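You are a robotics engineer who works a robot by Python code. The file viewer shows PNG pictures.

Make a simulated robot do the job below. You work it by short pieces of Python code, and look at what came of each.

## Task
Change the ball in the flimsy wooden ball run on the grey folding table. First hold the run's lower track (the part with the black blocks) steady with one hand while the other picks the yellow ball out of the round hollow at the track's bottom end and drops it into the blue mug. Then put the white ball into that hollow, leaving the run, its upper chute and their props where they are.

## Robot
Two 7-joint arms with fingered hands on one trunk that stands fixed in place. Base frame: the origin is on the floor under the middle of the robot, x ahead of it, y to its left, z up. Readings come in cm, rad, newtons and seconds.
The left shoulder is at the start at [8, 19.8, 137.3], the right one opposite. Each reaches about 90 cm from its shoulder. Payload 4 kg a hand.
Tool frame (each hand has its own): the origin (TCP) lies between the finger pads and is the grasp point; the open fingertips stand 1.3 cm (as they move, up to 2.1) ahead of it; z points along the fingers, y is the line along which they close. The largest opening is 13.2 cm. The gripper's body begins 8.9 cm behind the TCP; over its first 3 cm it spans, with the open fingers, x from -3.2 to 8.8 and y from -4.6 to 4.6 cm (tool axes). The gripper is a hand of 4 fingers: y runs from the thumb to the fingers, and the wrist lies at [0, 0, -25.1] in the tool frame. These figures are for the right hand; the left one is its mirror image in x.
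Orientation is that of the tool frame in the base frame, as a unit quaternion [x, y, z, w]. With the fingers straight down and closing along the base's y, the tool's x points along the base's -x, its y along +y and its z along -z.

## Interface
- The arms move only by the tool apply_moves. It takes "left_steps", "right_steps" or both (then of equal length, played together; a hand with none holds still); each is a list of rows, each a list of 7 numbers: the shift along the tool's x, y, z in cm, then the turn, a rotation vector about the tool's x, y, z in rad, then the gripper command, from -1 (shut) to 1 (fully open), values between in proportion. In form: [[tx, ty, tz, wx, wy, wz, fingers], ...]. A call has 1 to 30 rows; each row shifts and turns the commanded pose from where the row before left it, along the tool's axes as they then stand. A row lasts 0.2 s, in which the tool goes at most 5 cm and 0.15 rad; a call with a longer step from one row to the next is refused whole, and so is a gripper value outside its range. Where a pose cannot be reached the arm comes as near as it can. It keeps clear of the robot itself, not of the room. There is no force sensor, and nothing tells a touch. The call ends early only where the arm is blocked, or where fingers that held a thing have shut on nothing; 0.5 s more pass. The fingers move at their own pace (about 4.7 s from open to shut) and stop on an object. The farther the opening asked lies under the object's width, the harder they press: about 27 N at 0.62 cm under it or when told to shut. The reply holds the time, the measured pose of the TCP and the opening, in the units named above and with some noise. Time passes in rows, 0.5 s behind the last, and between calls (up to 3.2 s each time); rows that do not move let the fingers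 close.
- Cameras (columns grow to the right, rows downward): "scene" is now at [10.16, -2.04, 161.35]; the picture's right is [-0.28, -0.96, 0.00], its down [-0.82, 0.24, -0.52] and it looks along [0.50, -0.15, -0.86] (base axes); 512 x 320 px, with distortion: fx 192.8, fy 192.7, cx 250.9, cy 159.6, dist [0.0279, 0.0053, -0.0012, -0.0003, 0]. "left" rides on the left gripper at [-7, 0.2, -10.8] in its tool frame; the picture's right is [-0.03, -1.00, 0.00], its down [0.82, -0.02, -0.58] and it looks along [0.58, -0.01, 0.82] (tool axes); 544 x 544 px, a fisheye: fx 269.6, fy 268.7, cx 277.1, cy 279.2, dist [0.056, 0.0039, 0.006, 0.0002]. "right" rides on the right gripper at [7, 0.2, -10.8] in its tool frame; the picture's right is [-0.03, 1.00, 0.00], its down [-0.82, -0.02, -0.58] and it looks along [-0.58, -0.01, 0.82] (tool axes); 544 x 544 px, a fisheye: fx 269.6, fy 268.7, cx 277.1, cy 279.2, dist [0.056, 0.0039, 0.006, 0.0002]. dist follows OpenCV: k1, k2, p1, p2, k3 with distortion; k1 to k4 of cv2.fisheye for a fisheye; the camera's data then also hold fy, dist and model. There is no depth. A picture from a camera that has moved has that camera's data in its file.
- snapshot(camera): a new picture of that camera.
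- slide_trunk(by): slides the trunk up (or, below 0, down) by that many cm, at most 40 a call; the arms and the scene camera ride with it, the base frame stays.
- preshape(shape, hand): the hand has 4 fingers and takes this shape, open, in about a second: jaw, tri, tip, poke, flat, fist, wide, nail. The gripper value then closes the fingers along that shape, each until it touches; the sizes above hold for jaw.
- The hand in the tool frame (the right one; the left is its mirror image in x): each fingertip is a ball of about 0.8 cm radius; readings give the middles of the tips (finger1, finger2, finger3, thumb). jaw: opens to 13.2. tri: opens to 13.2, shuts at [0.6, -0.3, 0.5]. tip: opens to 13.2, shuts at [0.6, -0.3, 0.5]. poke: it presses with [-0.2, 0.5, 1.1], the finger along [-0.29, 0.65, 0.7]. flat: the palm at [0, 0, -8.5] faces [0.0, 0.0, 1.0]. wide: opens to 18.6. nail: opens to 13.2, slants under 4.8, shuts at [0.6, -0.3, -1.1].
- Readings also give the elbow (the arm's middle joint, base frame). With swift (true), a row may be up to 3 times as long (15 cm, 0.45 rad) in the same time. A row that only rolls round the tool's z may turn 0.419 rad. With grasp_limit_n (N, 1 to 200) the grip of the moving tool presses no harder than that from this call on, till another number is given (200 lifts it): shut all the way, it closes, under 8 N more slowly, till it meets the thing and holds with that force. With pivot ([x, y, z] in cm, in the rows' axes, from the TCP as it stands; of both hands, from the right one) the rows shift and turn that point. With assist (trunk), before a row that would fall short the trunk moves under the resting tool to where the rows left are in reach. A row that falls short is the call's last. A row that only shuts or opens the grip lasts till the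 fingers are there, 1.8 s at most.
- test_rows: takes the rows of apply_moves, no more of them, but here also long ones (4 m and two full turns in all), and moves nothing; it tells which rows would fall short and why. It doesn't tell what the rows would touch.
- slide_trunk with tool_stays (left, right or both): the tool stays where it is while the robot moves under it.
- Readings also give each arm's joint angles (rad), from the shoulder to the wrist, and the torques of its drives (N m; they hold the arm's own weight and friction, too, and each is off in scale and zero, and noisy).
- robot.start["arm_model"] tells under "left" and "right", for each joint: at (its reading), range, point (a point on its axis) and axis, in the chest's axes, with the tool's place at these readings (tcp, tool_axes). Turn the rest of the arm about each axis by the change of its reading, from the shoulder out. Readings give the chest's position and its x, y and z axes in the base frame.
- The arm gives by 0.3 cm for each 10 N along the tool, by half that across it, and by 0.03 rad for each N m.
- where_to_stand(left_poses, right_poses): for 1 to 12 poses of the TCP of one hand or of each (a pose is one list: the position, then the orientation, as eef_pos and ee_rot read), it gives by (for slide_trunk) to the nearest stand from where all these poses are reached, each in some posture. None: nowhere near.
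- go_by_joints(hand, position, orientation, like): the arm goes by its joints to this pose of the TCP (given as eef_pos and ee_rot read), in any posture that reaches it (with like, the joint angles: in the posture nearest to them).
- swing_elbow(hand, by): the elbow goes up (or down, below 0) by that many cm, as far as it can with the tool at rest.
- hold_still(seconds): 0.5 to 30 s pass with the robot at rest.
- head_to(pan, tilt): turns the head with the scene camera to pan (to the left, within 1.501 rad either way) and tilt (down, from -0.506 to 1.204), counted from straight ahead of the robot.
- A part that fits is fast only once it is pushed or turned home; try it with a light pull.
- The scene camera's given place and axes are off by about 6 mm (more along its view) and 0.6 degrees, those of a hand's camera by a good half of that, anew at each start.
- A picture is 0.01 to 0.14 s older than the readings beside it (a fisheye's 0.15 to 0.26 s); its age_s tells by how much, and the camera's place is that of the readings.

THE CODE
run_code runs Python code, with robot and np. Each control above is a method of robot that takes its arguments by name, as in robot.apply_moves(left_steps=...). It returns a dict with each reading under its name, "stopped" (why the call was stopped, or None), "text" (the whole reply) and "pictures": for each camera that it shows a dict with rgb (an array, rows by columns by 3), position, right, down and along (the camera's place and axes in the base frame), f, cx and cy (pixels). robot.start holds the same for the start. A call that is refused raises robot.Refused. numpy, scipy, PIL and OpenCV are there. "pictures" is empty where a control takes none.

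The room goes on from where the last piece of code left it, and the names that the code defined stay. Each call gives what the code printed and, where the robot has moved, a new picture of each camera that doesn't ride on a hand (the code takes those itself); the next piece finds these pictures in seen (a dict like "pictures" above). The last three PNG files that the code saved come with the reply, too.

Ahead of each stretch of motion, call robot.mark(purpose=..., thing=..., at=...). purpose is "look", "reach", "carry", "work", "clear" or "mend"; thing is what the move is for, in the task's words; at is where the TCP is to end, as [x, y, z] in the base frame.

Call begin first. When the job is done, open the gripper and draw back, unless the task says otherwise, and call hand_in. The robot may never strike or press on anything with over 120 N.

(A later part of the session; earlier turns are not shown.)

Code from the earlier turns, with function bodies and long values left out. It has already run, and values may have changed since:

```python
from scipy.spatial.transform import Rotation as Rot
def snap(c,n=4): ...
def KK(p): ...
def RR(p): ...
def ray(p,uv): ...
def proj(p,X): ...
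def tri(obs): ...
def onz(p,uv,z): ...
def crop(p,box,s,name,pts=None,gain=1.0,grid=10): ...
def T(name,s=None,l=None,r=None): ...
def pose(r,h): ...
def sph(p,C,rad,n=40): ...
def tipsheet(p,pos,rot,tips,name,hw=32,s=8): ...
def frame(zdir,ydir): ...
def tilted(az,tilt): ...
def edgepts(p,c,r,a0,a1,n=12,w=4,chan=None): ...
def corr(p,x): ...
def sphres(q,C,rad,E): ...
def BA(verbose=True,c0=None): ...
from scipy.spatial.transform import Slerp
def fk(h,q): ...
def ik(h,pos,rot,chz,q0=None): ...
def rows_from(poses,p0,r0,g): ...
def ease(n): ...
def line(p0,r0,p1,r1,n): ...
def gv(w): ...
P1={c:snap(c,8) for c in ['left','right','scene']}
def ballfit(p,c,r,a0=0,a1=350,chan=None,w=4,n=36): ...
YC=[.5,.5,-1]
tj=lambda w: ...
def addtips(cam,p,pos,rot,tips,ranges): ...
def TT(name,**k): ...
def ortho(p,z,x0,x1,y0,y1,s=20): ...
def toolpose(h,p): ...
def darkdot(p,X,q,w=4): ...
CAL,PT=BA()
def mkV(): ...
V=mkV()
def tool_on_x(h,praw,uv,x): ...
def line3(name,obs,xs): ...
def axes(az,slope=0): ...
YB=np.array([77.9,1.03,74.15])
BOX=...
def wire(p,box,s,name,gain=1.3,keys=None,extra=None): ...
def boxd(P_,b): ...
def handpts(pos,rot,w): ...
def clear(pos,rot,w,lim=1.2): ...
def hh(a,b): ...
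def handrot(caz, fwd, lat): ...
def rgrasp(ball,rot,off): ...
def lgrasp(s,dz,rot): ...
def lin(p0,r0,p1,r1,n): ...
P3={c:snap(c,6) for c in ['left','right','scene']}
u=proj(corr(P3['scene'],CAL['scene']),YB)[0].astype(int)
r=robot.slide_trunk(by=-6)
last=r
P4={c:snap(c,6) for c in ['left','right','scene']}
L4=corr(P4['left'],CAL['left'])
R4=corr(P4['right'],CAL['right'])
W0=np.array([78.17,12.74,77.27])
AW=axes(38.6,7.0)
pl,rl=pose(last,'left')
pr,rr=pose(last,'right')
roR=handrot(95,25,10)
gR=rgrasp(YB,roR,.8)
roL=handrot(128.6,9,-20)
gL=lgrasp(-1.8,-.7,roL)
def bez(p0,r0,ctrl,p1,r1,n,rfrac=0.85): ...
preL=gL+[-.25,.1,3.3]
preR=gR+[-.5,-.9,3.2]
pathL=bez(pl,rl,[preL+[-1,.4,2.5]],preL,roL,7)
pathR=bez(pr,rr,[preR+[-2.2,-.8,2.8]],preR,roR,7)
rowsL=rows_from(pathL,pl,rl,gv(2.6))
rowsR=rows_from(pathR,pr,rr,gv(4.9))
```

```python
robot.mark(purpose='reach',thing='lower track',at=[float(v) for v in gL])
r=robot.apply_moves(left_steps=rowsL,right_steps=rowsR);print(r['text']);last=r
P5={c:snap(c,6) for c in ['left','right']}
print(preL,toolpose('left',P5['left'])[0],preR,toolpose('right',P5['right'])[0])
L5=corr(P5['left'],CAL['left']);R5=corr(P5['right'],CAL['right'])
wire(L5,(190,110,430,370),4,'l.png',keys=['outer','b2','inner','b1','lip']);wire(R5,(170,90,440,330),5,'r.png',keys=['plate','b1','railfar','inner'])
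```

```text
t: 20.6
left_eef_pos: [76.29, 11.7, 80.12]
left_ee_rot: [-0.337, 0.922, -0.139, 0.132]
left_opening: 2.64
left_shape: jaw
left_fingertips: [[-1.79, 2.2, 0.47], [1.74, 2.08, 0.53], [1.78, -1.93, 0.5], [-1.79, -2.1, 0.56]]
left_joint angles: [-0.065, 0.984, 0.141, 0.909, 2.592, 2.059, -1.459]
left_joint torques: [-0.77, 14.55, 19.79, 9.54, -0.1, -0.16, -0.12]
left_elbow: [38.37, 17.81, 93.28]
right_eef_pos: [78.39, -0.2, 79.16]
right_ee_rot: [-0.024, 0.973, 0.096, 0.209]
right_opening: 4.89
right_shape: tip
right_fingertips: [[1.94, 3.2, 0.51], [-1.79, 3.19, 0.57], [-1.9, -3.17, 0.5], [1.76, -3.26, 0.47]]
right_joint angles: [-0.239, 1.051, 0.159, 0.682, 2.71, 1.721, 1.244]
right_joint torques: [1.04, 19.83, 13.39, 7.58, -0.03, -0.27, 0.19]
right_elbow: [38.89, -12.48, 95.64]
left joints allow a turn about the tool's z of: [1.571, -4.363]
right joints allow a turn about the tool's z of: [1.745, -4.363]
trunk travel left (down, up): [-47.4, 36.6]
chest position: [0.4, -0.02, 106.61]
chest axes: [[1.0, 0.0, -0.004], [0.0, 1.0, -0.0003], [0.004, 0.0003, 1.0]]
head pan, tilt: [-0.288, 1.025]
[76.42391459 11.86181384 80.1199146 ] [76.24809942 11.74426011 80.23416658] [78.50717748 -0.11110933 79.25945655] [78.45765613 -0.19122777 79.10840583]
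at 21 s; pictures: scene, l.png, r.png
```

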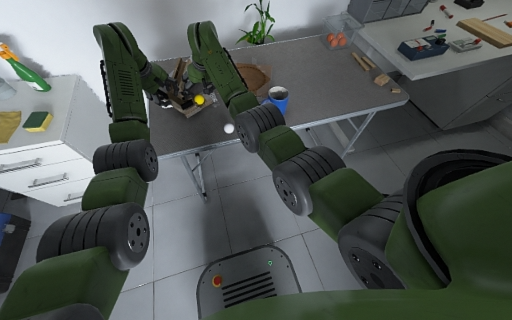

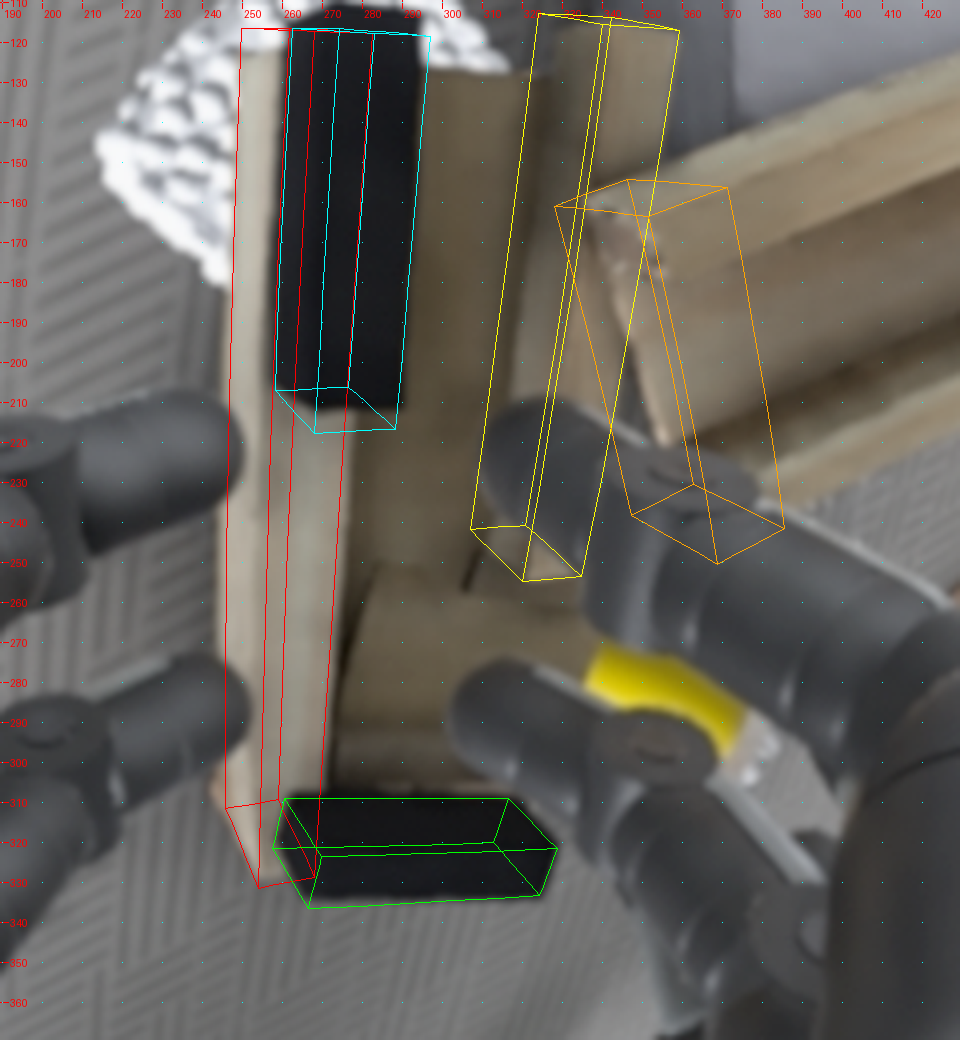

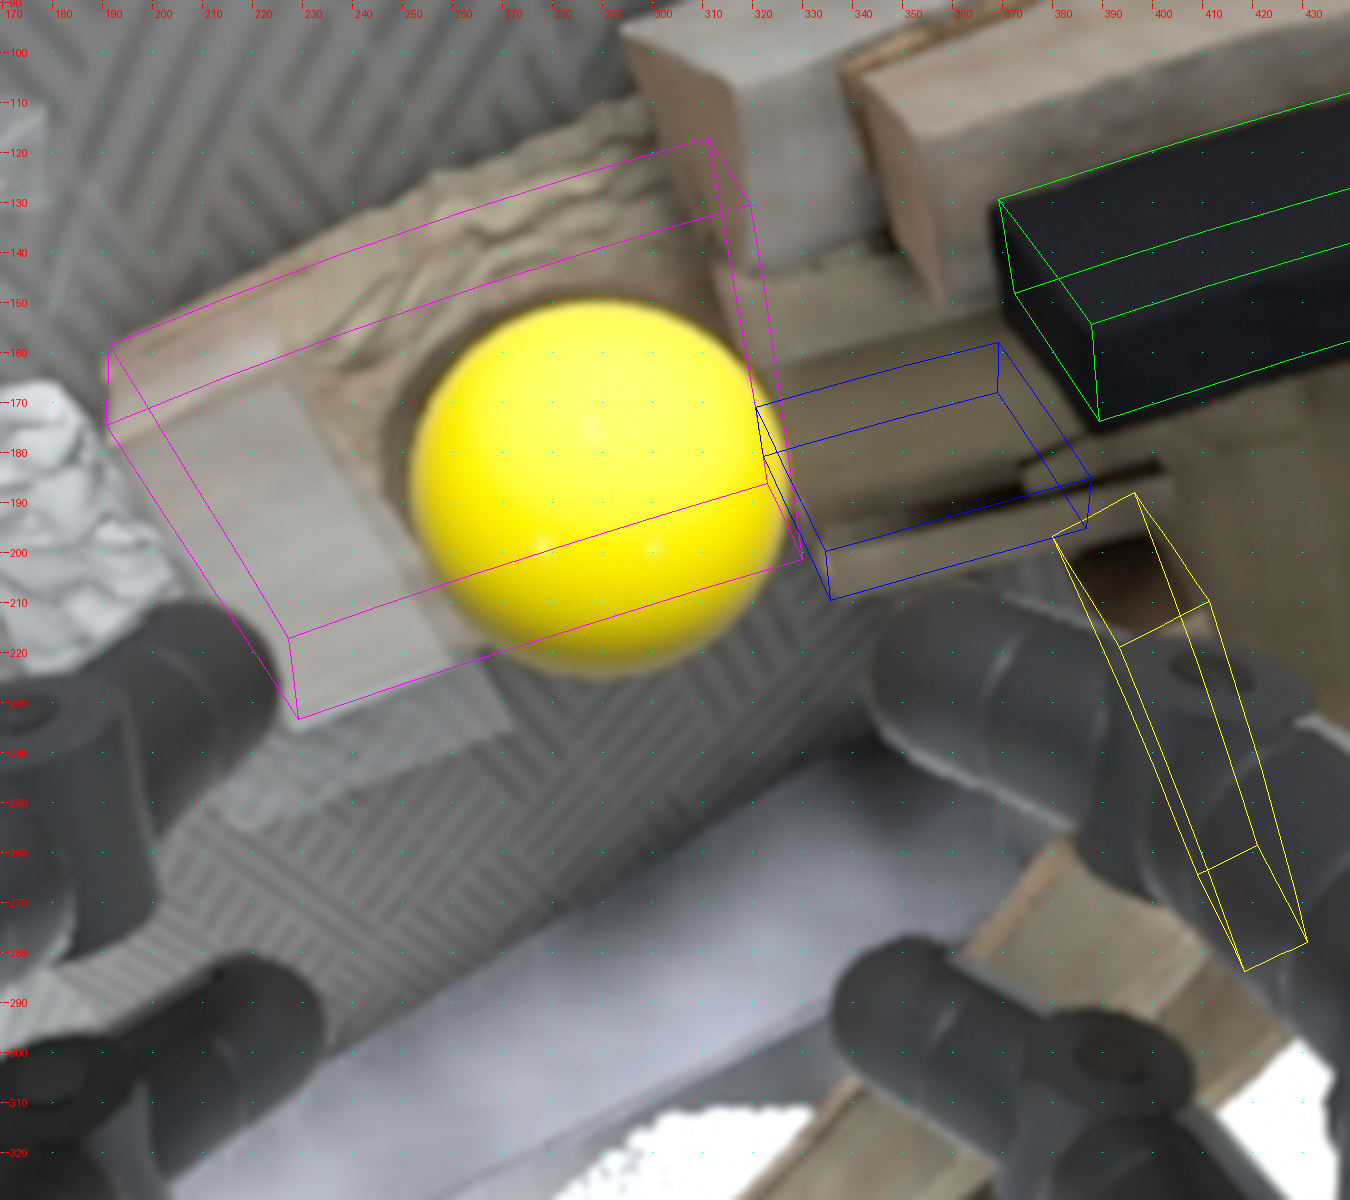

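```python
def cur(h,P_):
    a,ra=pose(last,h);b,rb=toolpose(h,P_[h]);return (a+b)/2,Rot.concatenate([ra,rb]).mean()
W0=W0+AW@[0,.05,0];BOX['outer']=(W0,AW,[-9.1,-.58,-2.3],[4.4,.58,0])
gL=lgrasp(-1.8,-.7,roL)
pl,rl=cur('left',P5)
r=robot.apply_moves(left_steps=rows_from(line(pl,rl,gL,roL,5),pl,rl,gv(2.6)),grasp_limit_n=4);print(r['text']);last=r
P6={c:snap(c,6) for c in ['left','right']}
pl,rl=cur('left',P6);print(gL,pl,AW.T@(pl-gL))
L6=corr(P6['left'],CAL['left']);R6=corr(P6['right'],CAL['right'])
wire(L6,(170,110,430,370),4,'l.png',keys=['outer','inner','b1']);crop(R6,(300,100,544,330),5,'r.png',gain=1.4)
```

```text
t: 22.1
left_eef_pos: [76.7, 11.92, 76.81]
left_ee_rot: [-0.337, 0.922, -0.138, 0.13]
left_opening: 2.64
left_shape: jaw
left_fingertips: [[-1.79, 2.2, 0.47], [1.74, 2.08, 0.53], [1.78, -1.93, 0.5], [-1.79, -2.1, 0.56]]
left_joint angles: [-0.063, 0.981, 0.093, 0.881, 2.653, 1.948, -1.412]
left_joint torques: [-1.07, 14.98, 19.61, 9.24, -0.06, -0.14, -0.16]
left_elbow: [38.24, 18.08, 92.3]
right_eef_pos: [78.44, -0.21, 79.16]
right_ee_rot: [-0.024, 0.973, 0.096, 0.209]
right_opening: 4.89
right_shape: tip
right_fingertips: [[1.94, 3.2, 0.51], [-1.79, 3.19, 0.57], [-1.9, -3.17, 0.5], [1.76, -3.26, 0.47]]
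right_joint angles: [-0.239, 1.052, 0.157, 0.681, 2.712, 1.719, 1.246]
right_joint torques: [0.86, 20.55, 13.14, 7.29, -0.05, -0.26, 0.17]
right_elbow: [38.83, -12.55, 95.73]
left joints allow a turn about the tool's z of: [1.571, -4.363]
trunk travel left (down, up): [-47.4, 36.6]
chest position: [0.42, 0.1, 106.47]
chest axes: [[1.0, 0.0, -0.0041], [0.0, 1.0, -0.0003], [0.0041, 0.0003, 1.0]]
head pan, tilt: [-0.288, 1.025]
[76.64272061 11.80088986 76.8199146 ] [76.71640993 11.89784787 76.80970186] [ 0.11595507  0.0298014  -0.02452693]
at 22 s; pictures: scene, l.png, r.png
```

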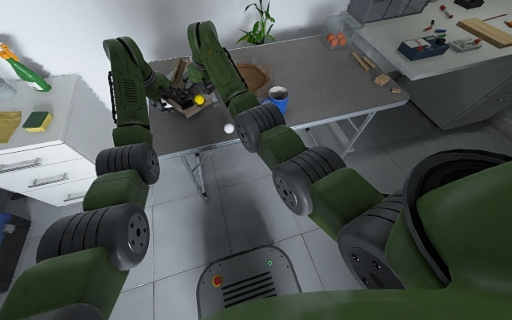

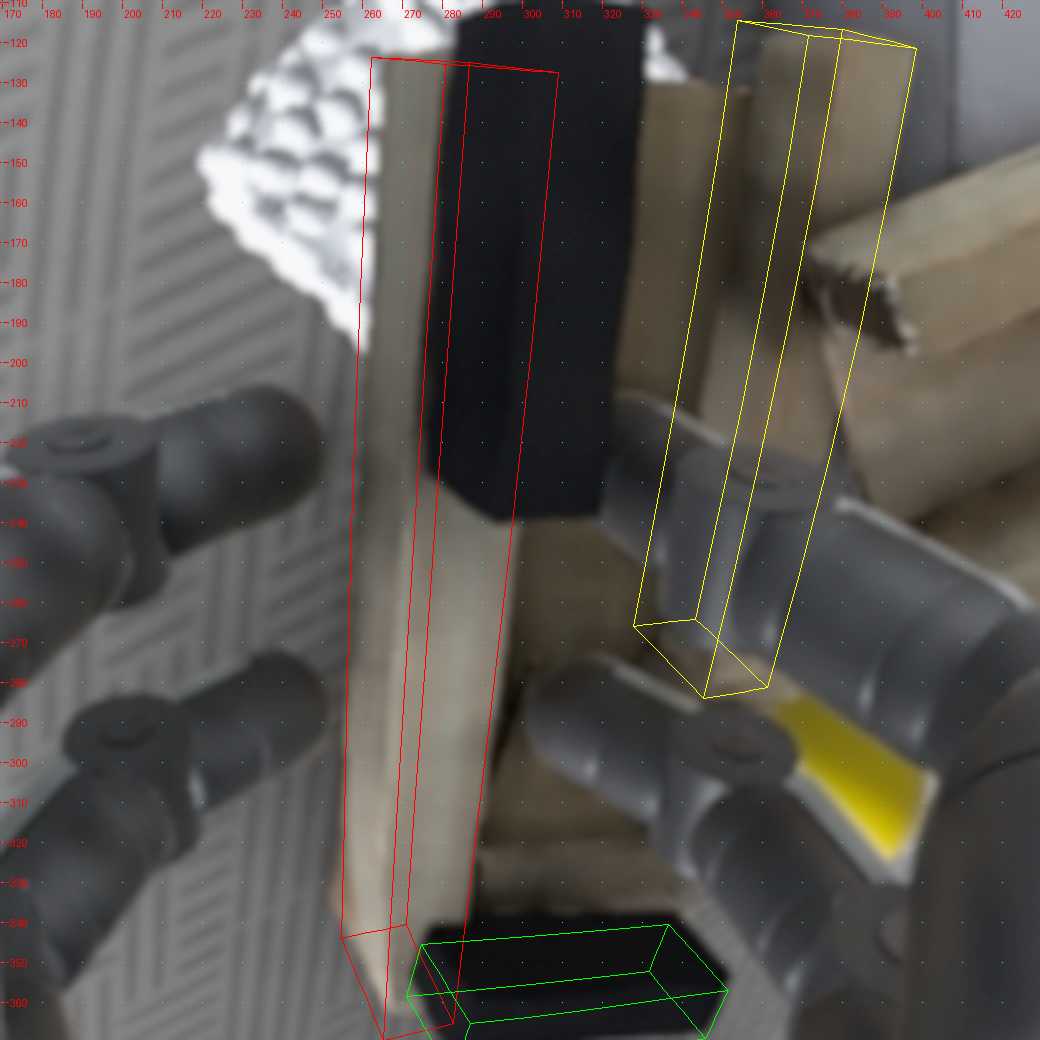

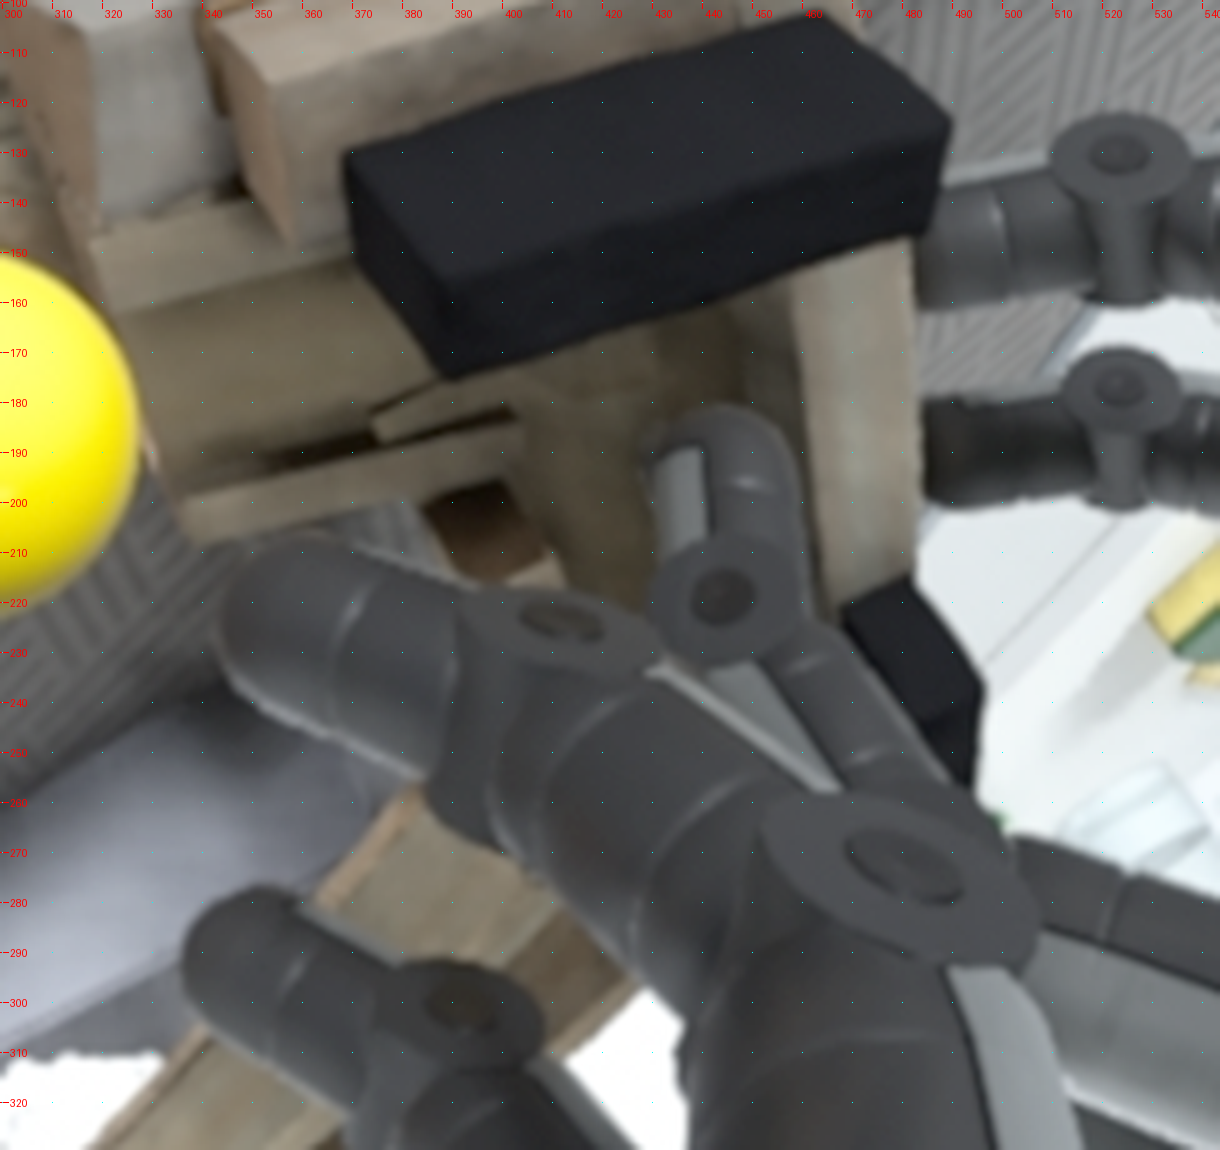

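```python
robot.mark(purpose='work',thing='lower track (hold it steady)',at=[float(v) for v in gL])
r=robot.apply_moves(left_steps=[[0,0,0,0,0,0,-1]],grasp_limit_n=5);print(r['text']);last=r
P7={c:snap(c,6) for c in ['left','right']}
L7=corr(P7['left'],CAL['left']);R7=corr(P7['right'],CAL['right'])
wire(L7,(170,110,430,370),4,'l.png',keys=['outer','inner','b1']);crop(R7,(170,80,544,330),3,'r.png',gain=1.4)
for nm,P_,c,rad in [('1',P1,(304,178),20.5),('4',P4,(310,222),23.5),('5',P5,(289,187),38),('6',P6,(289,187),38),('7',P7,(289,187),38)]:
    u,a,sd=ballfit(P_['right'],c,rad,chan=YC);q=corr(P_['right'],CAL['right']);o,d=ray(q,u)
    print(nm,u.round(2),round(sd,2),(o+d*((YB-o)@d)).round(2),'rad',round(np.sin(a)*((YB-o)@d),3))
```

```text
t: 23.5
left_eef_pos: [76.69, 11.93, 76.79]
left_ee_rot: [-0.337, 0.922, -0.137, 0.13]
left_opening: 1.33
left_shape: jaw
left_fingertips: [[-1.76, 1.17, 0.55], [1.78, 1.4, 0.52], [1.74, -1.47, 0.53], [-1.81, -1.65, 0.57]]
left_joint angles: [-0.063, 0.981, 0.093, 0.88, 2.651, 1.948, -1.414]
left_joint torques: [-1.01, 15.0, 20.05, 9.13, -0.09, -0.07, -0.13]
left_elbow: [38.37, 17.81, 92.42]
right_eef_pos: [78.61, -0.23, 79.11]
right_ee_rot: [-0.024, 0.973, 0.096, 0.209]
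right_opening: 4.89
right_shape: tip
right_fingertips: [[1.94, 3.2, 0.51], [-1.79, 3.19, 0.57], [-1.9, -3.17, 0.5], [1.76, -3.26, 0.47]]
right_joint angles: [-0.239, 1.052, 0.157, 0.681, 2.712, 1.719, 1.246]
right_joint torques: [0.93, 19.98, 13.3, 7.7, -0.1, -0.2, 0.15]
right_elbow: [38.83, -12.55, 95.73]
left joints allow a turn about the tool's z of: [1.571, -4.363]
trunk travel left (down, up): [-47.4, 36.6]
chest position: [0.43, 0.11, 106.47]
chest axes: [[1.0, 0.0, -0.0042], [0.0, 1.0, -0.0004], [0.0042, 0.0004, 1.0]]
head pan, tilt: [-0.288, 1.025]
1 [304.31 177.87] 0.17 [77.89  1.05 74.14] rad 1.911
4 [310.1  221.66] 0.13 [77.94  1.1  74.22] rad 1.941
5 [289.4  186.92] 0.5 [78.01  1.01 74.24] rad 1.966
6 [289.65 186.2 ] 0.41 [78.01  1.01 74.24] rad 1.966
7 [290.43 186.5 ] 0.37 [78.02  1.05 74.26] rad 1.97
at 24 s; pictures: scene, l.png, r.png
```

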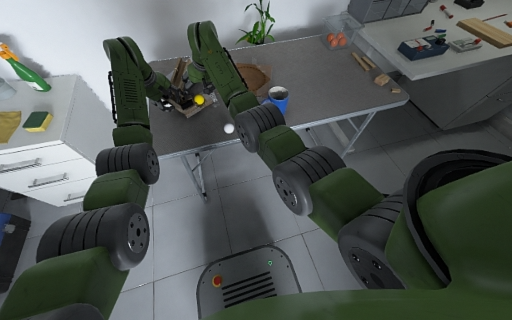

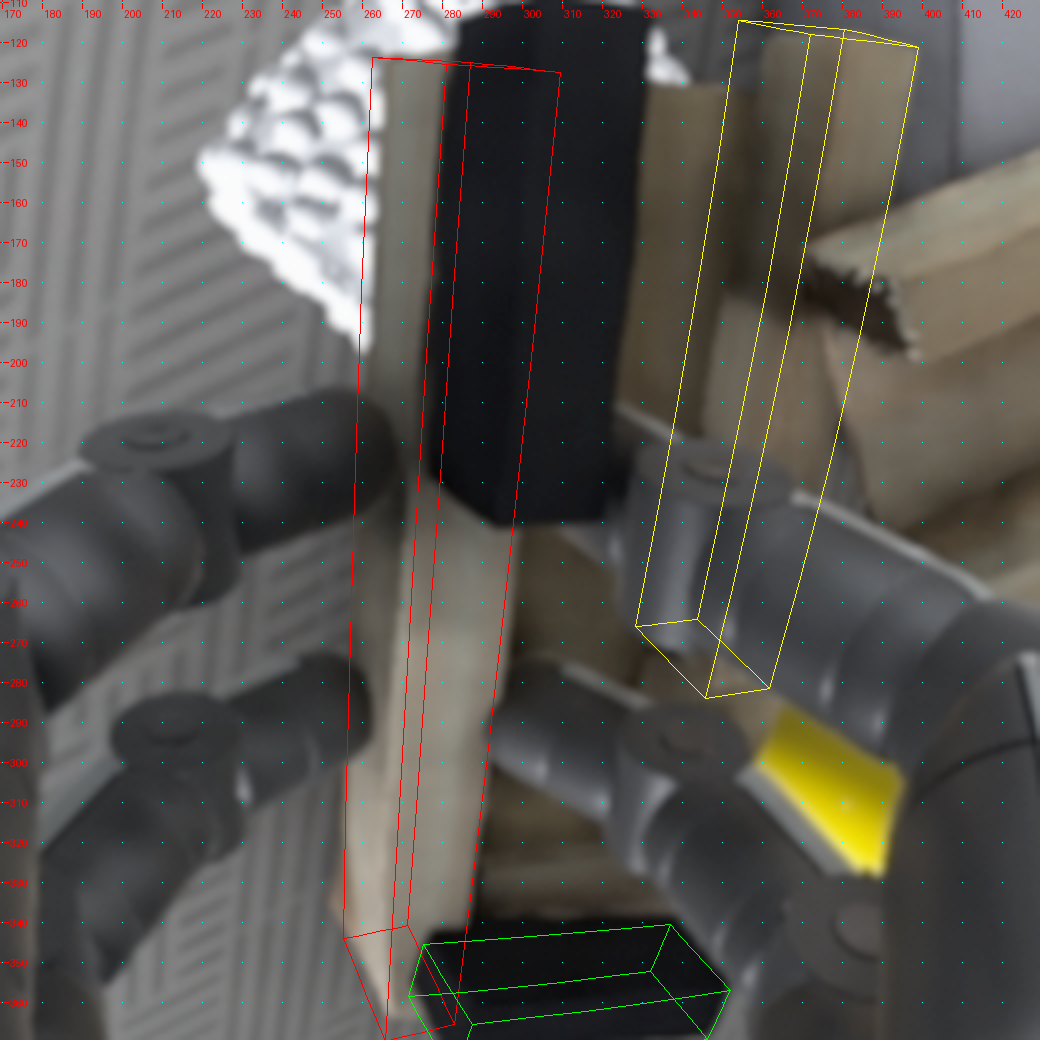

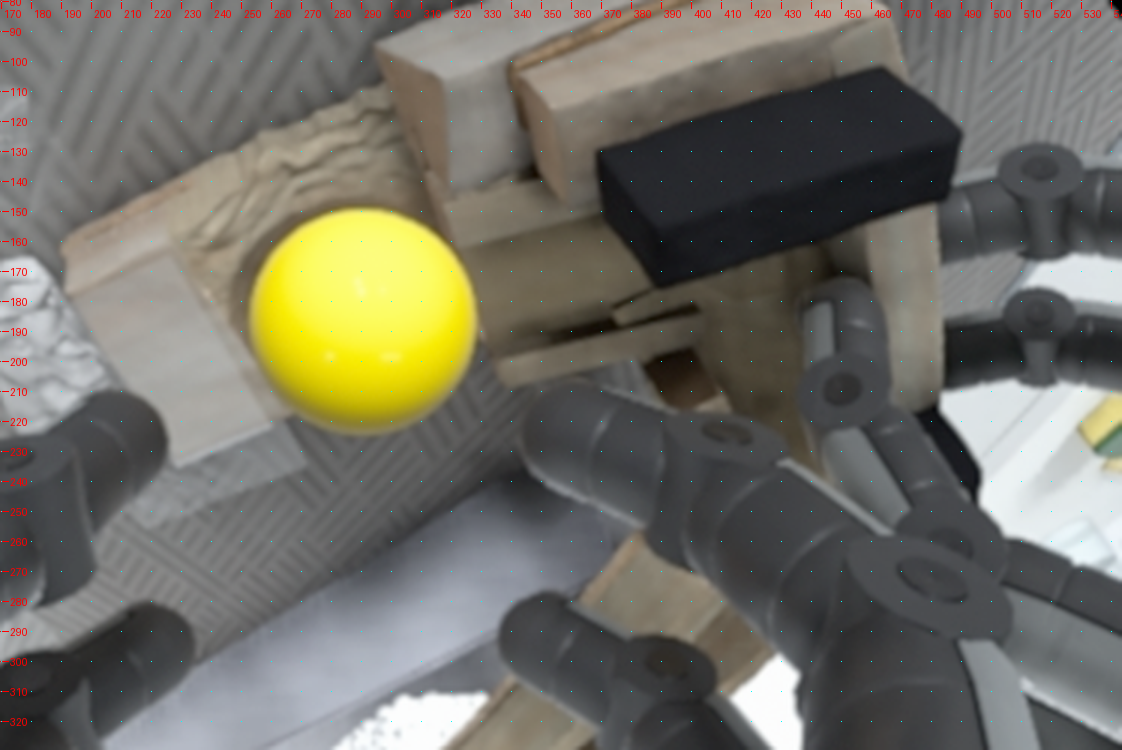

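```python
V.update(R4=R4,R5=R5,L4=L4,L5=L5,R7=R7)
TT('ball',R1=(304.31,177.87),R4=(310.1,221.66),R5=(289.5,186.6),L0=(363.8,74.7),R0=(362.18,352.83))
TT('near rail inner',R4=(332,212),R5=(323,163),R1=(321.5,169))
TT('far rail outer',R4=(338,239),R5=(336.5,208.5),R1=(330.5,195))
TT('near rail outer',R4=(329,205),R5=(318.5,148),R1=(319.5,160.5))
TT('plate inner near',R4=(273,206),R5=(226,165.5),R1=(273.5,161.5))
TT('plate far end',R4=(267,241.5),R5=(229,233.5),R1=(266.5,202))
TT('plate near end',R4=(252,210),R5=(192,179),R1=(254,167))
TT('A floor corner',R5=(374,184),R1=(352,182),L5=(330,268))
def ballpos(praw,c,rad,chan=YC,a0=0,a1=350,bias=.6,R_=2.0,**k):
    u,a,sd=ballfit(praw,c,rad,a0,a1,chan=chan,**k);q=corr(praw,CAL['right']);o,d=ray(q,u);X=o+d*R_/np.sin(a+bias/270)
    pp,ro=toolpose('right',praw);return X.round(2),ro.inv().apply(X-pp).round(2),u.round(1),round(sd,2)
print(ballpos(P7['right'],(290,186.5),38))
tipsheet(R7,*toolpose('right',P7['right']),tj(3.21),'r.png')
```

```text
ball [77.9   1.06 74.22] [0.06, 0.04, 0.1, 0.05, 0.12]
near rail inner [76.47  2.61 74.27] [0.1, 0.02, 0.1]
far rail outer [79.44  3.94 74.81] [0.06, 0.08, 0.05]
near rail outer [75.45  2.15 74.4 ] [0.06, 0.05, 0.08]
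plate inner near [76.4  -2.18 73.89] [0.05, 0.13, 0.18]
plate far end [82.59 -2.49 73.2 ] [0.03, 0.09, 0.07]
plate near end [77.11 -3.96 73.81] [0.02, 0.07, 0.07]
A floor corner [77.3   5.39 75.27] [0.11, 0.34, 0.43]
(array([78.04,  1.07, 74.22]), array([2.44, 0.42, 4.43]), array([290.6, 186.3]), np.float64(0.47))
at 24 s; pictures: r.png
```

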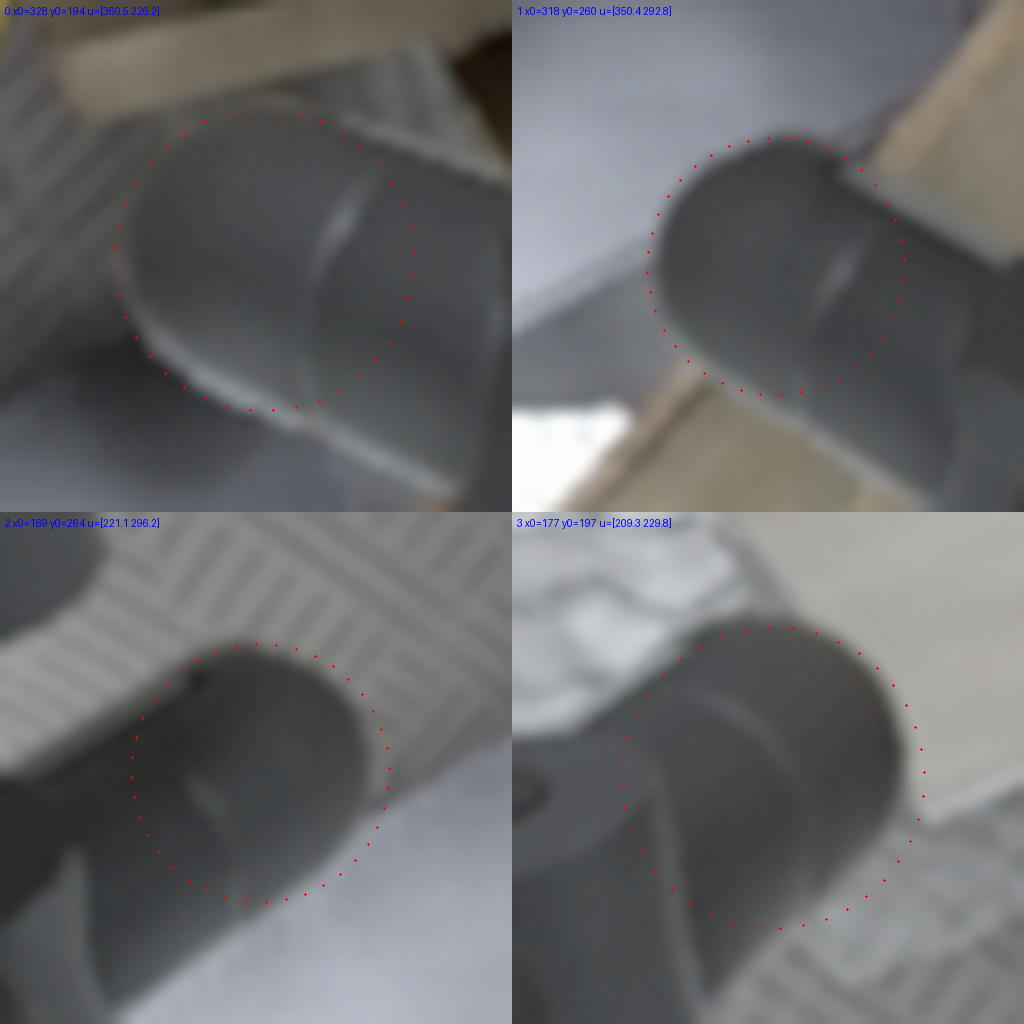

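```python
YB=np.array([77.98,1.06,74.22])
roR=handrot(95,25,8.5);gR=rgrasp(YB,roR,.8)
print(gR,clear(gR,roR,3.25),hh(handpts(gL,roL,1.5),handpts(gR,roR,3.25)))
pr,rr=cur('right',P7);pr=(pr+np.array([78.43,-.2,79.15]))/2
rows=rows_from(line(pr,rr,gR,roR,5),pr,rr,gv(4.9));print(robot.test_rows(right_steps=rows)['text'])
robot.mark(purpose='reach',thing='yellow ball',at=[float(v) for v in gR])
r=robot.apply_moves(right_steps=rows);print(r['text']);last=r
P8={c:snap(c,6) for c in ['left','right']}
R8=corr(P8['right'],CAL['right']);L8=corr(P8['left'],CAL['left'])
def ballauto(praw,X,**k):
    q=corr(praw,CAL['right']);U=proj(q,sph(q,np.array(X),1.97));c=U.mean(0);return ballpos(praw,c,np.linalg.norm(U-c,axis=1).mean(),**k)
print(ballauto(P8['right'],YB,w=6))
crop(R8,(150,110,450,340),4,'r.png',gain=1.3);crop(L8,(250,190,450,390),5,'l.png',gain=1.3)
```

```text
[79.08281106  0.86879915 76.13761571] {'plate': 0.16, 'floorB': 0.22, 'railfar': 0.54, 'b1': 0.76, 'chute': 0.59, 'lip': 0.59} 1.17
every row is in reach
right fingertips at the last pose, as now bent (base frame): [[77.2, 4.1, 75.5], [80.5, 4.1, 77.0], [81.0, -2.2, 76.1], [77.8, -2.3, 74.5]]
t: 25.1
left_eef_pos: [76.69, 11.92, 76.81]
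left_ee_rot: [-0.337, 0.922, -0.137, 0.13]
left_opening: 1.3
left_shape: jaw
left_fingertips: [[-1.76, 1.17, 0.55], [1.78, 1.4, 0.52], [1.74, -1.47, 0.53], [-1.81, -1.65, 0.57]]
left_joint angles: [-0.063, 0.983, 0.093, 0.88, 2.653, 1.946, -1.414]
left_joint torques: [-0.91, 14.78, 20.05, 9.08, -0.1, -0.01, -0.15]
left_elbow: [38.31, 17.96, 92.38]
right_eef_pos: [79.19, 0.91, 76.26]
right_ee_rot: [-0.027, 0.973, 0.079, 0.213]
right_opening: 4.94
right_shape: tip
right_fingertips: [[1.94, 3.2, 0.51], [-1.79, 3.19, 0.57], [-1.9, -3.17, 0.5], [1.8, -3.24, 0.45]]
right_joint angles: [-0.265, 1.119, 0.068, 0.599, 2.724, 1.581, 1.312]
right_joint torques: [0.1, 18.24, 11.31, 6.4, 0.06, 0.1, 0.21]
right_elbow: [38.94, -11.08, 96.15]
right joints allow a turn about the tool's z of: [1.571, -4.363]
trunk travel left (down, up): [-47.4, 36.6]
chest position: [0.39, 0.11, 106.47]
chest axes: [[1.0, -0.0001, -0.0038], [0.0001, 1.0, -0.0003], [0.0038, 0.0003, 1.0]]
head pan, tilt: [-0.288, 1.025]
(array([77.93,  1.14, 74.22]), array([1.89, 0.02, 1.6 ]), array([284.7, 215.2]), np.float64(0.47))
at 25 s; pictures: scene, r.png, l.png
```

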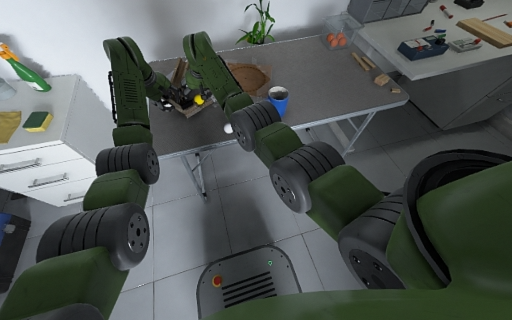

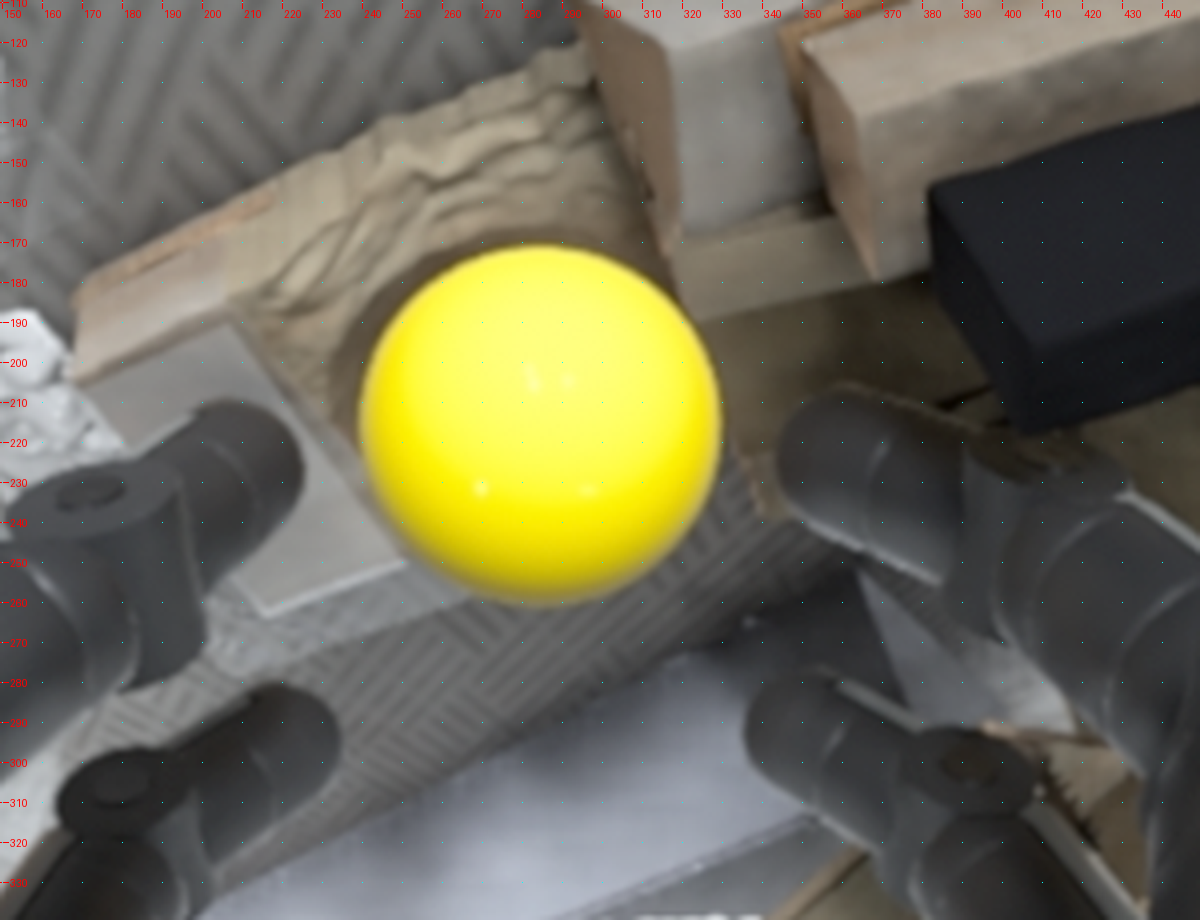

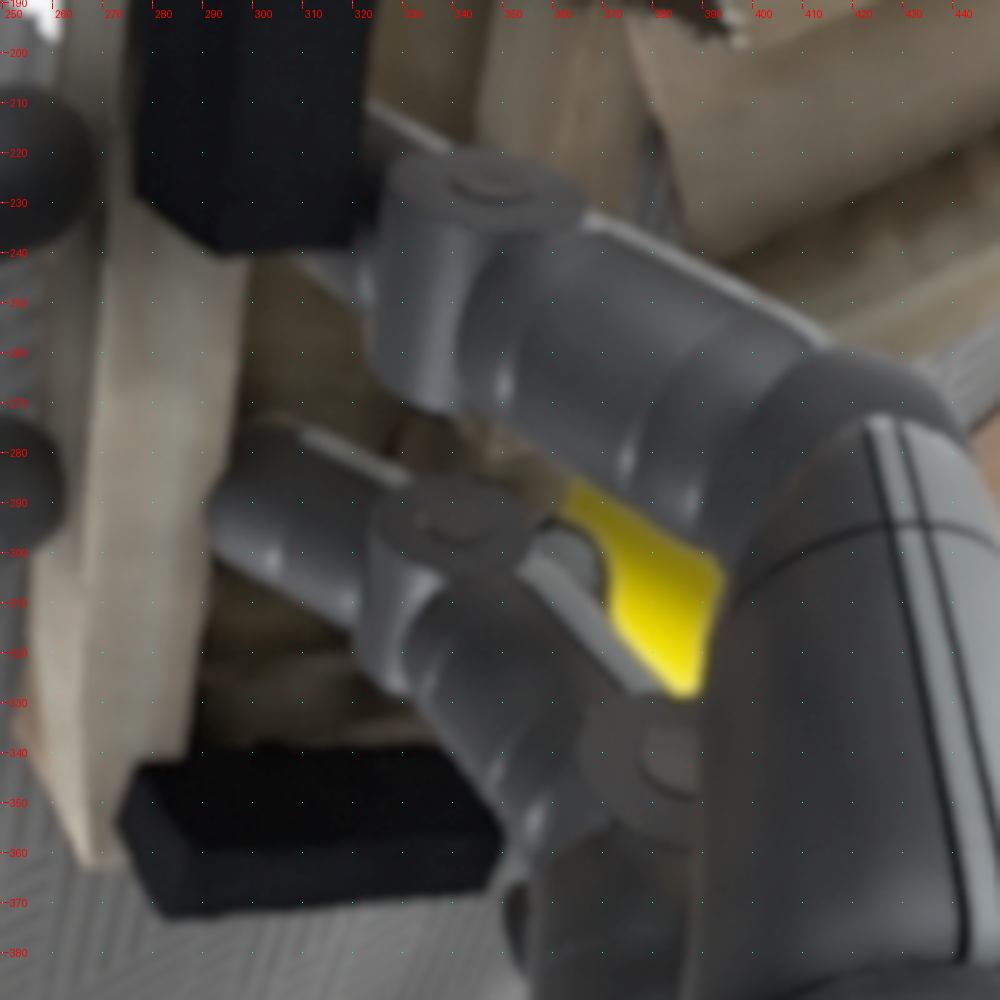

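```python
GB=gv(3.0)
r=robot.apply_moves(right_steps=[[0,0,0,0,0,0,GB]],grasp_limit_n=5);last=r
def brief(r):
    print(r['t'],r['stopped'])
    for h in ['left','right']: print(h,r[h+'_eef_pos'],r[h+'_opening'],r[h+'_fingertips'],r[h+'_joint torques'])
    print([l for l in r['text'].split('\n') if not l.startswith(('left_','right_','t:','chest','head','trunk','left joints','right joints'))])
brief(r)
P9={c:snap(c,4) for c in ['right']}
print(ballauto(P9['right'],YB,w=6))
crop(P9['right'],(150,110,450,340),4,'r.png',gain=1.3)
```

```text
26.4 None
left [76.69, 11.92, 76.82] 1.33 [[-1.76, 1.17, 0.55], [1.78, 1.4, 0.52], [1.78, -1.3, 0.45], [-1.81, -1.65, 0.57]] [-0.42, 14.53, 19.66, 9.1, -0.16, -0.07, -0.11]
right [79.05, 0.87, 76.28] 3.21 [[1.87, 2.51, 0.59], [-1.78, 1.68, 0.32], [-1.8, -1.62, 0.31], [1.75, -2.39, 0.5]] [0.64, 18.89, 12.3, 6.97, 0.04, -0.07, 0.14]
[]
(array([78.15,  1.11, 74.21]), array([1.76, 0.02, 1.53]), array([285. , 218.5]), np.float64(0.75))
at 26 s; pictures: scene, r.png
```

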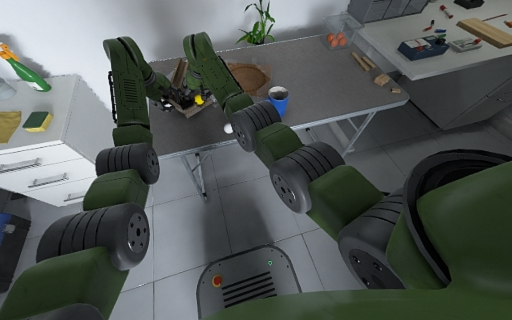

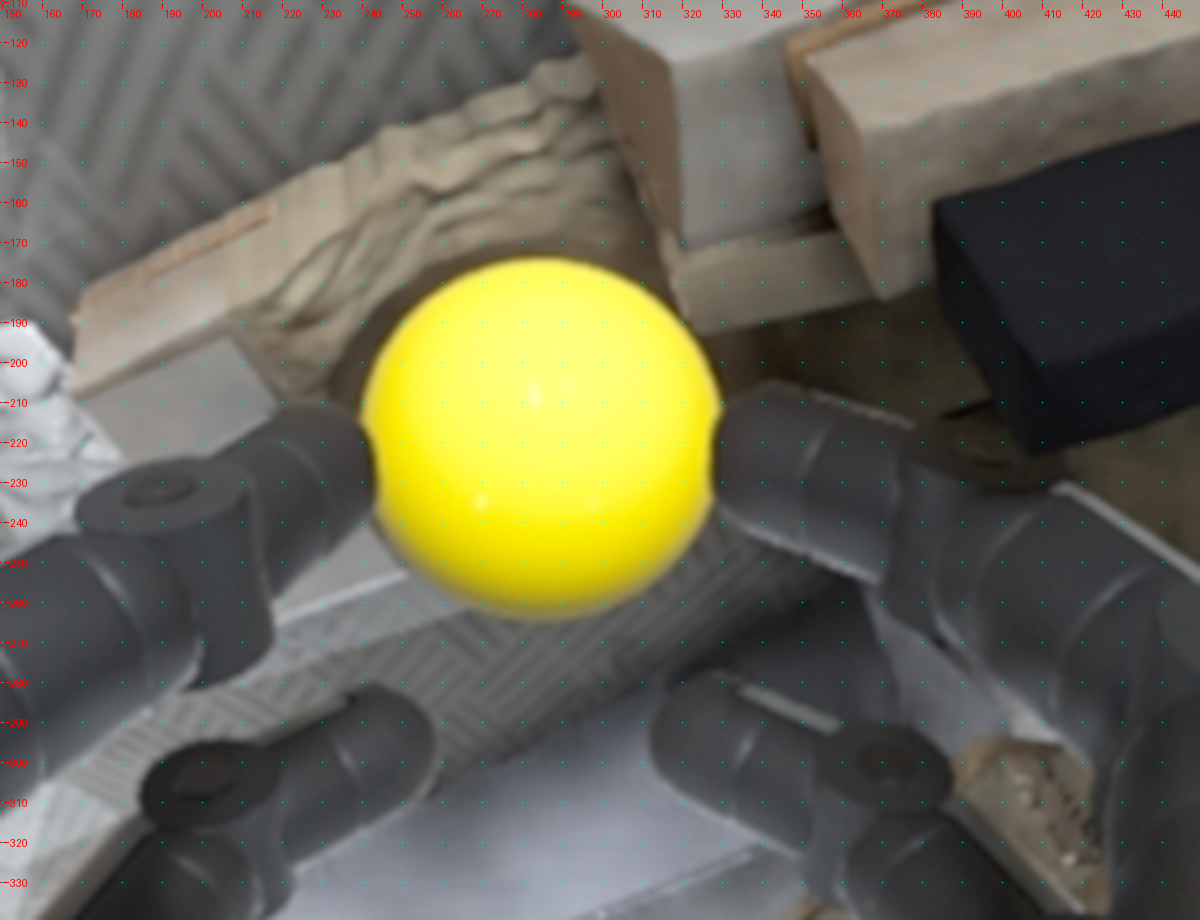

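```python
MUG=np.array([64.68,-28.24,81.4])
robot.mark(purpose='carry',thing='yellow ball',at=[65.8,-28.4,84.5])
pr,rr=cur('right',P9)
path=[(pr+np.array(d),rr) for d in ([0,-.03,.4],[0,-.1,1.1],[-.1,-.3,2.0],[-.25,-.6,3.0],[-.4,-.9,3.8])]
r=robot.apply_moves(right_steps=rows_from(path,pr,rr,GB));last=r;brief(r)
P10={c:snap(c,4) for c in ['right']}
pp,ro=toolpose('right',P10['right'])
print(ballauto(P10['right'],pp+ro.apply([1.76,0,1.53]),w=6))
crop(P10['right'],(150,80,450,340),4,'r.png',gain=1.3)
```

```text
28.6 None
left [76.7, 11.91, 76.81] 1.33 [[-1.76, 1.17, 0.55], [1.8, 1.48, 0.49], [1.78, -1.3, 0.45], [-1.81, -1.65, 0.57]] [-0.26, 14.81, 19.61, 8.65, -0.11, -0.18, -0.11]
right [78.41, -0.07, 79.95] 3.23 [[1.87, 2.51, 0.59], [-1.88, 1.99, 0.43], [-1.77, -2.03, 0.36], [1.94, -2.45, 0.54]] [1.18, 20.85, 13.38, 7.55, -0.11, -0.3, 0.16]
[]
(array([77.42,  0.14, 77.91]), array([1.8 , 0.04, 1.54]), array([285.3, 217.5]), np.float64(0.92))
at 29 s; pictures: scene, r.png
```

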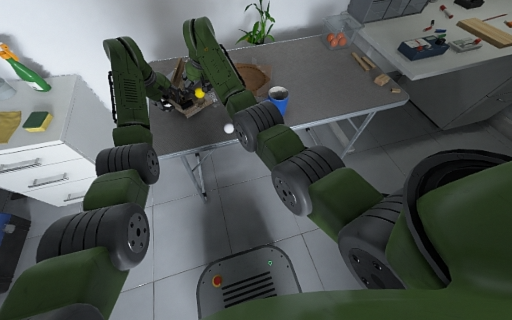

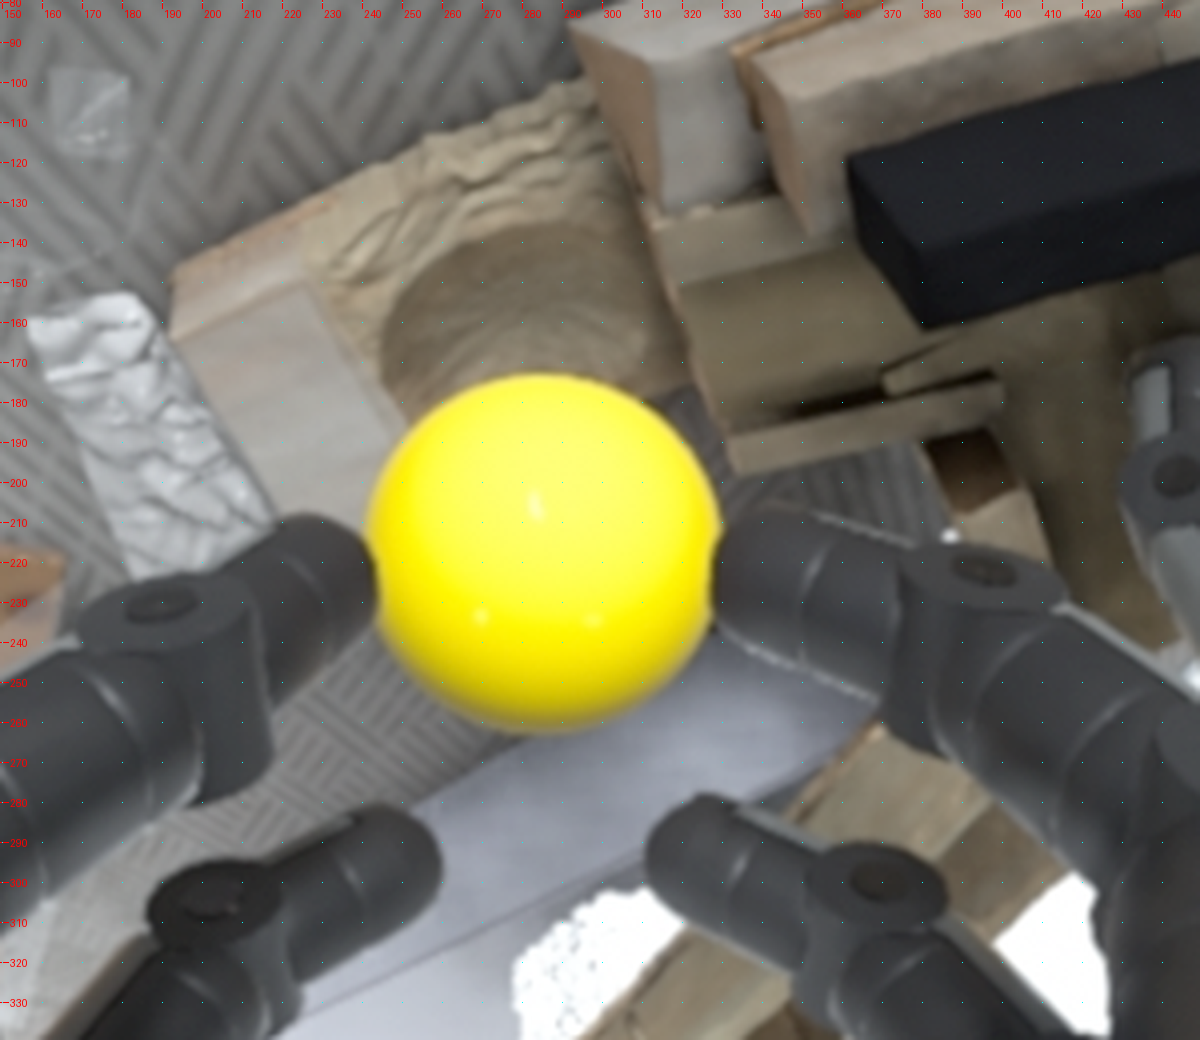

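```python
pr,rr=cur('right',P10)
roM=handrot(90,20,0);BT=np.array([1.8,.03,1.54])
gM=MUG+[0,0,.7]-roM.apply(BT)
path=bez(pr,rr,[pr+[-2,-7,7],gM+[1.5,5,9],gM+[0,0,6]],gM,roM,16)
for p_,r_ in path:
    b=p_+r_.apply(BT);print(b.round(1),round(float(np.hypot(np.hypot(*(b-MUG)[:2])-3.8,b[2]-81.4))-2.2,1),hh(handpts(gL,roL,1.5),handpts(p_,r_,2.5)),clear(p_,r_,2.5))
rows=rows_from(path,pr,rr,GB);t=robot.test_rows(right_steps=rows)['text'];print(t,np.abs(np.array(rows)[:,:3]).max())
if t.startswith('every'):
    robot.mark(purpose='carry',thing='yellow ball',at=[float(v) for v in gM])
    r=robot.apply_moves(right_steps=rows);last=r;brief(r)
    P11={c:snap(c,4) for c in ['right','scene']}
    ring=MUG+np.c_[3.8*np.cos(np.arange(0,6.28,.4)),3.8*np.sin(np.arange(0,6.28,.4)),np.zeros(16)]
    crop(corr(P11['right'],CAL['right']),(130,60,450,340),4,'r.png',pts=ring,gain=1.2)
    crop(corr(P11['scene'],CAL['scene']),(150,40,330,150),7,'s.png',gain=1.3)
```

```text
[77.1 -0.7 78.7] 24.4 3.29 {}
[76.6 -2.1 79.8] 22.8 4.79 {}
[75.8 -4.1 81.2] 20.6 7.0 {}
[74.7 -6.6 82.8] 17.9 9.89 {}
[73.3 -9.6 84.3] 14.8 13.21 {}
[ 71.8 -12.8  85.7] 11.6 16.61 {}
[ 70.2 -16.1  86.7] 8.7 20.01 {}
[ 68.7 -19.2  87.4] 6.3 23.22 {}
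[ 67.4 -22.   87.6] 4.7 26.01 {}
[ 66.4 -24.2  87.4] 3.8 28.22 {}
[ 65.6 -25.9  86.7] 3.3 29.77 {}
[ 65.1 -27.   85.8] 2.9 30.75 {}
[ 64.9 -27.7  84.8] 2.5 31.3 {}
[ 64.7 -28.1  83.7] 2.1 31.58 {}
[ 64.7 -28.2  82.8] 1.8 31.65 {}
[ 64.7 -28.2  82.1] 1.7 31.63 {}
every row is in reach
right fingertips at the last pose, as now bent (base frame): [[64.4, -25.7, 83.0], [67.7, -26.2, 84.3], [67.7, -30.2, 84.3], [64.3, -30.6, 83.0]] 3.068029539497088
32.4 None
left [76.7, 11.89, 76.81] 1.34 [[-1.76, 1.17, 0.55], [1.8, 1.48, 0.49], [1.78, -1.3, 0.45], [-1.8, -1.59, 0.47]] [-2.02, 14.73, 20.03, 9.24, 0.25, 0.11, -0.15]
right [65.89, -28.15, 84.07] 3.03 [[1.87, 2.51, 0.59], [-1.89, 1.87, 0.48], [-1.83, -1.94, 0.37], [1.94, -2.45, 0.54]] [0.86, 15.94, 12.12, 5.99, -0.12, -0.05, 0.17]
[]
at 32 s; pictures: scene, r.png, s.png
```

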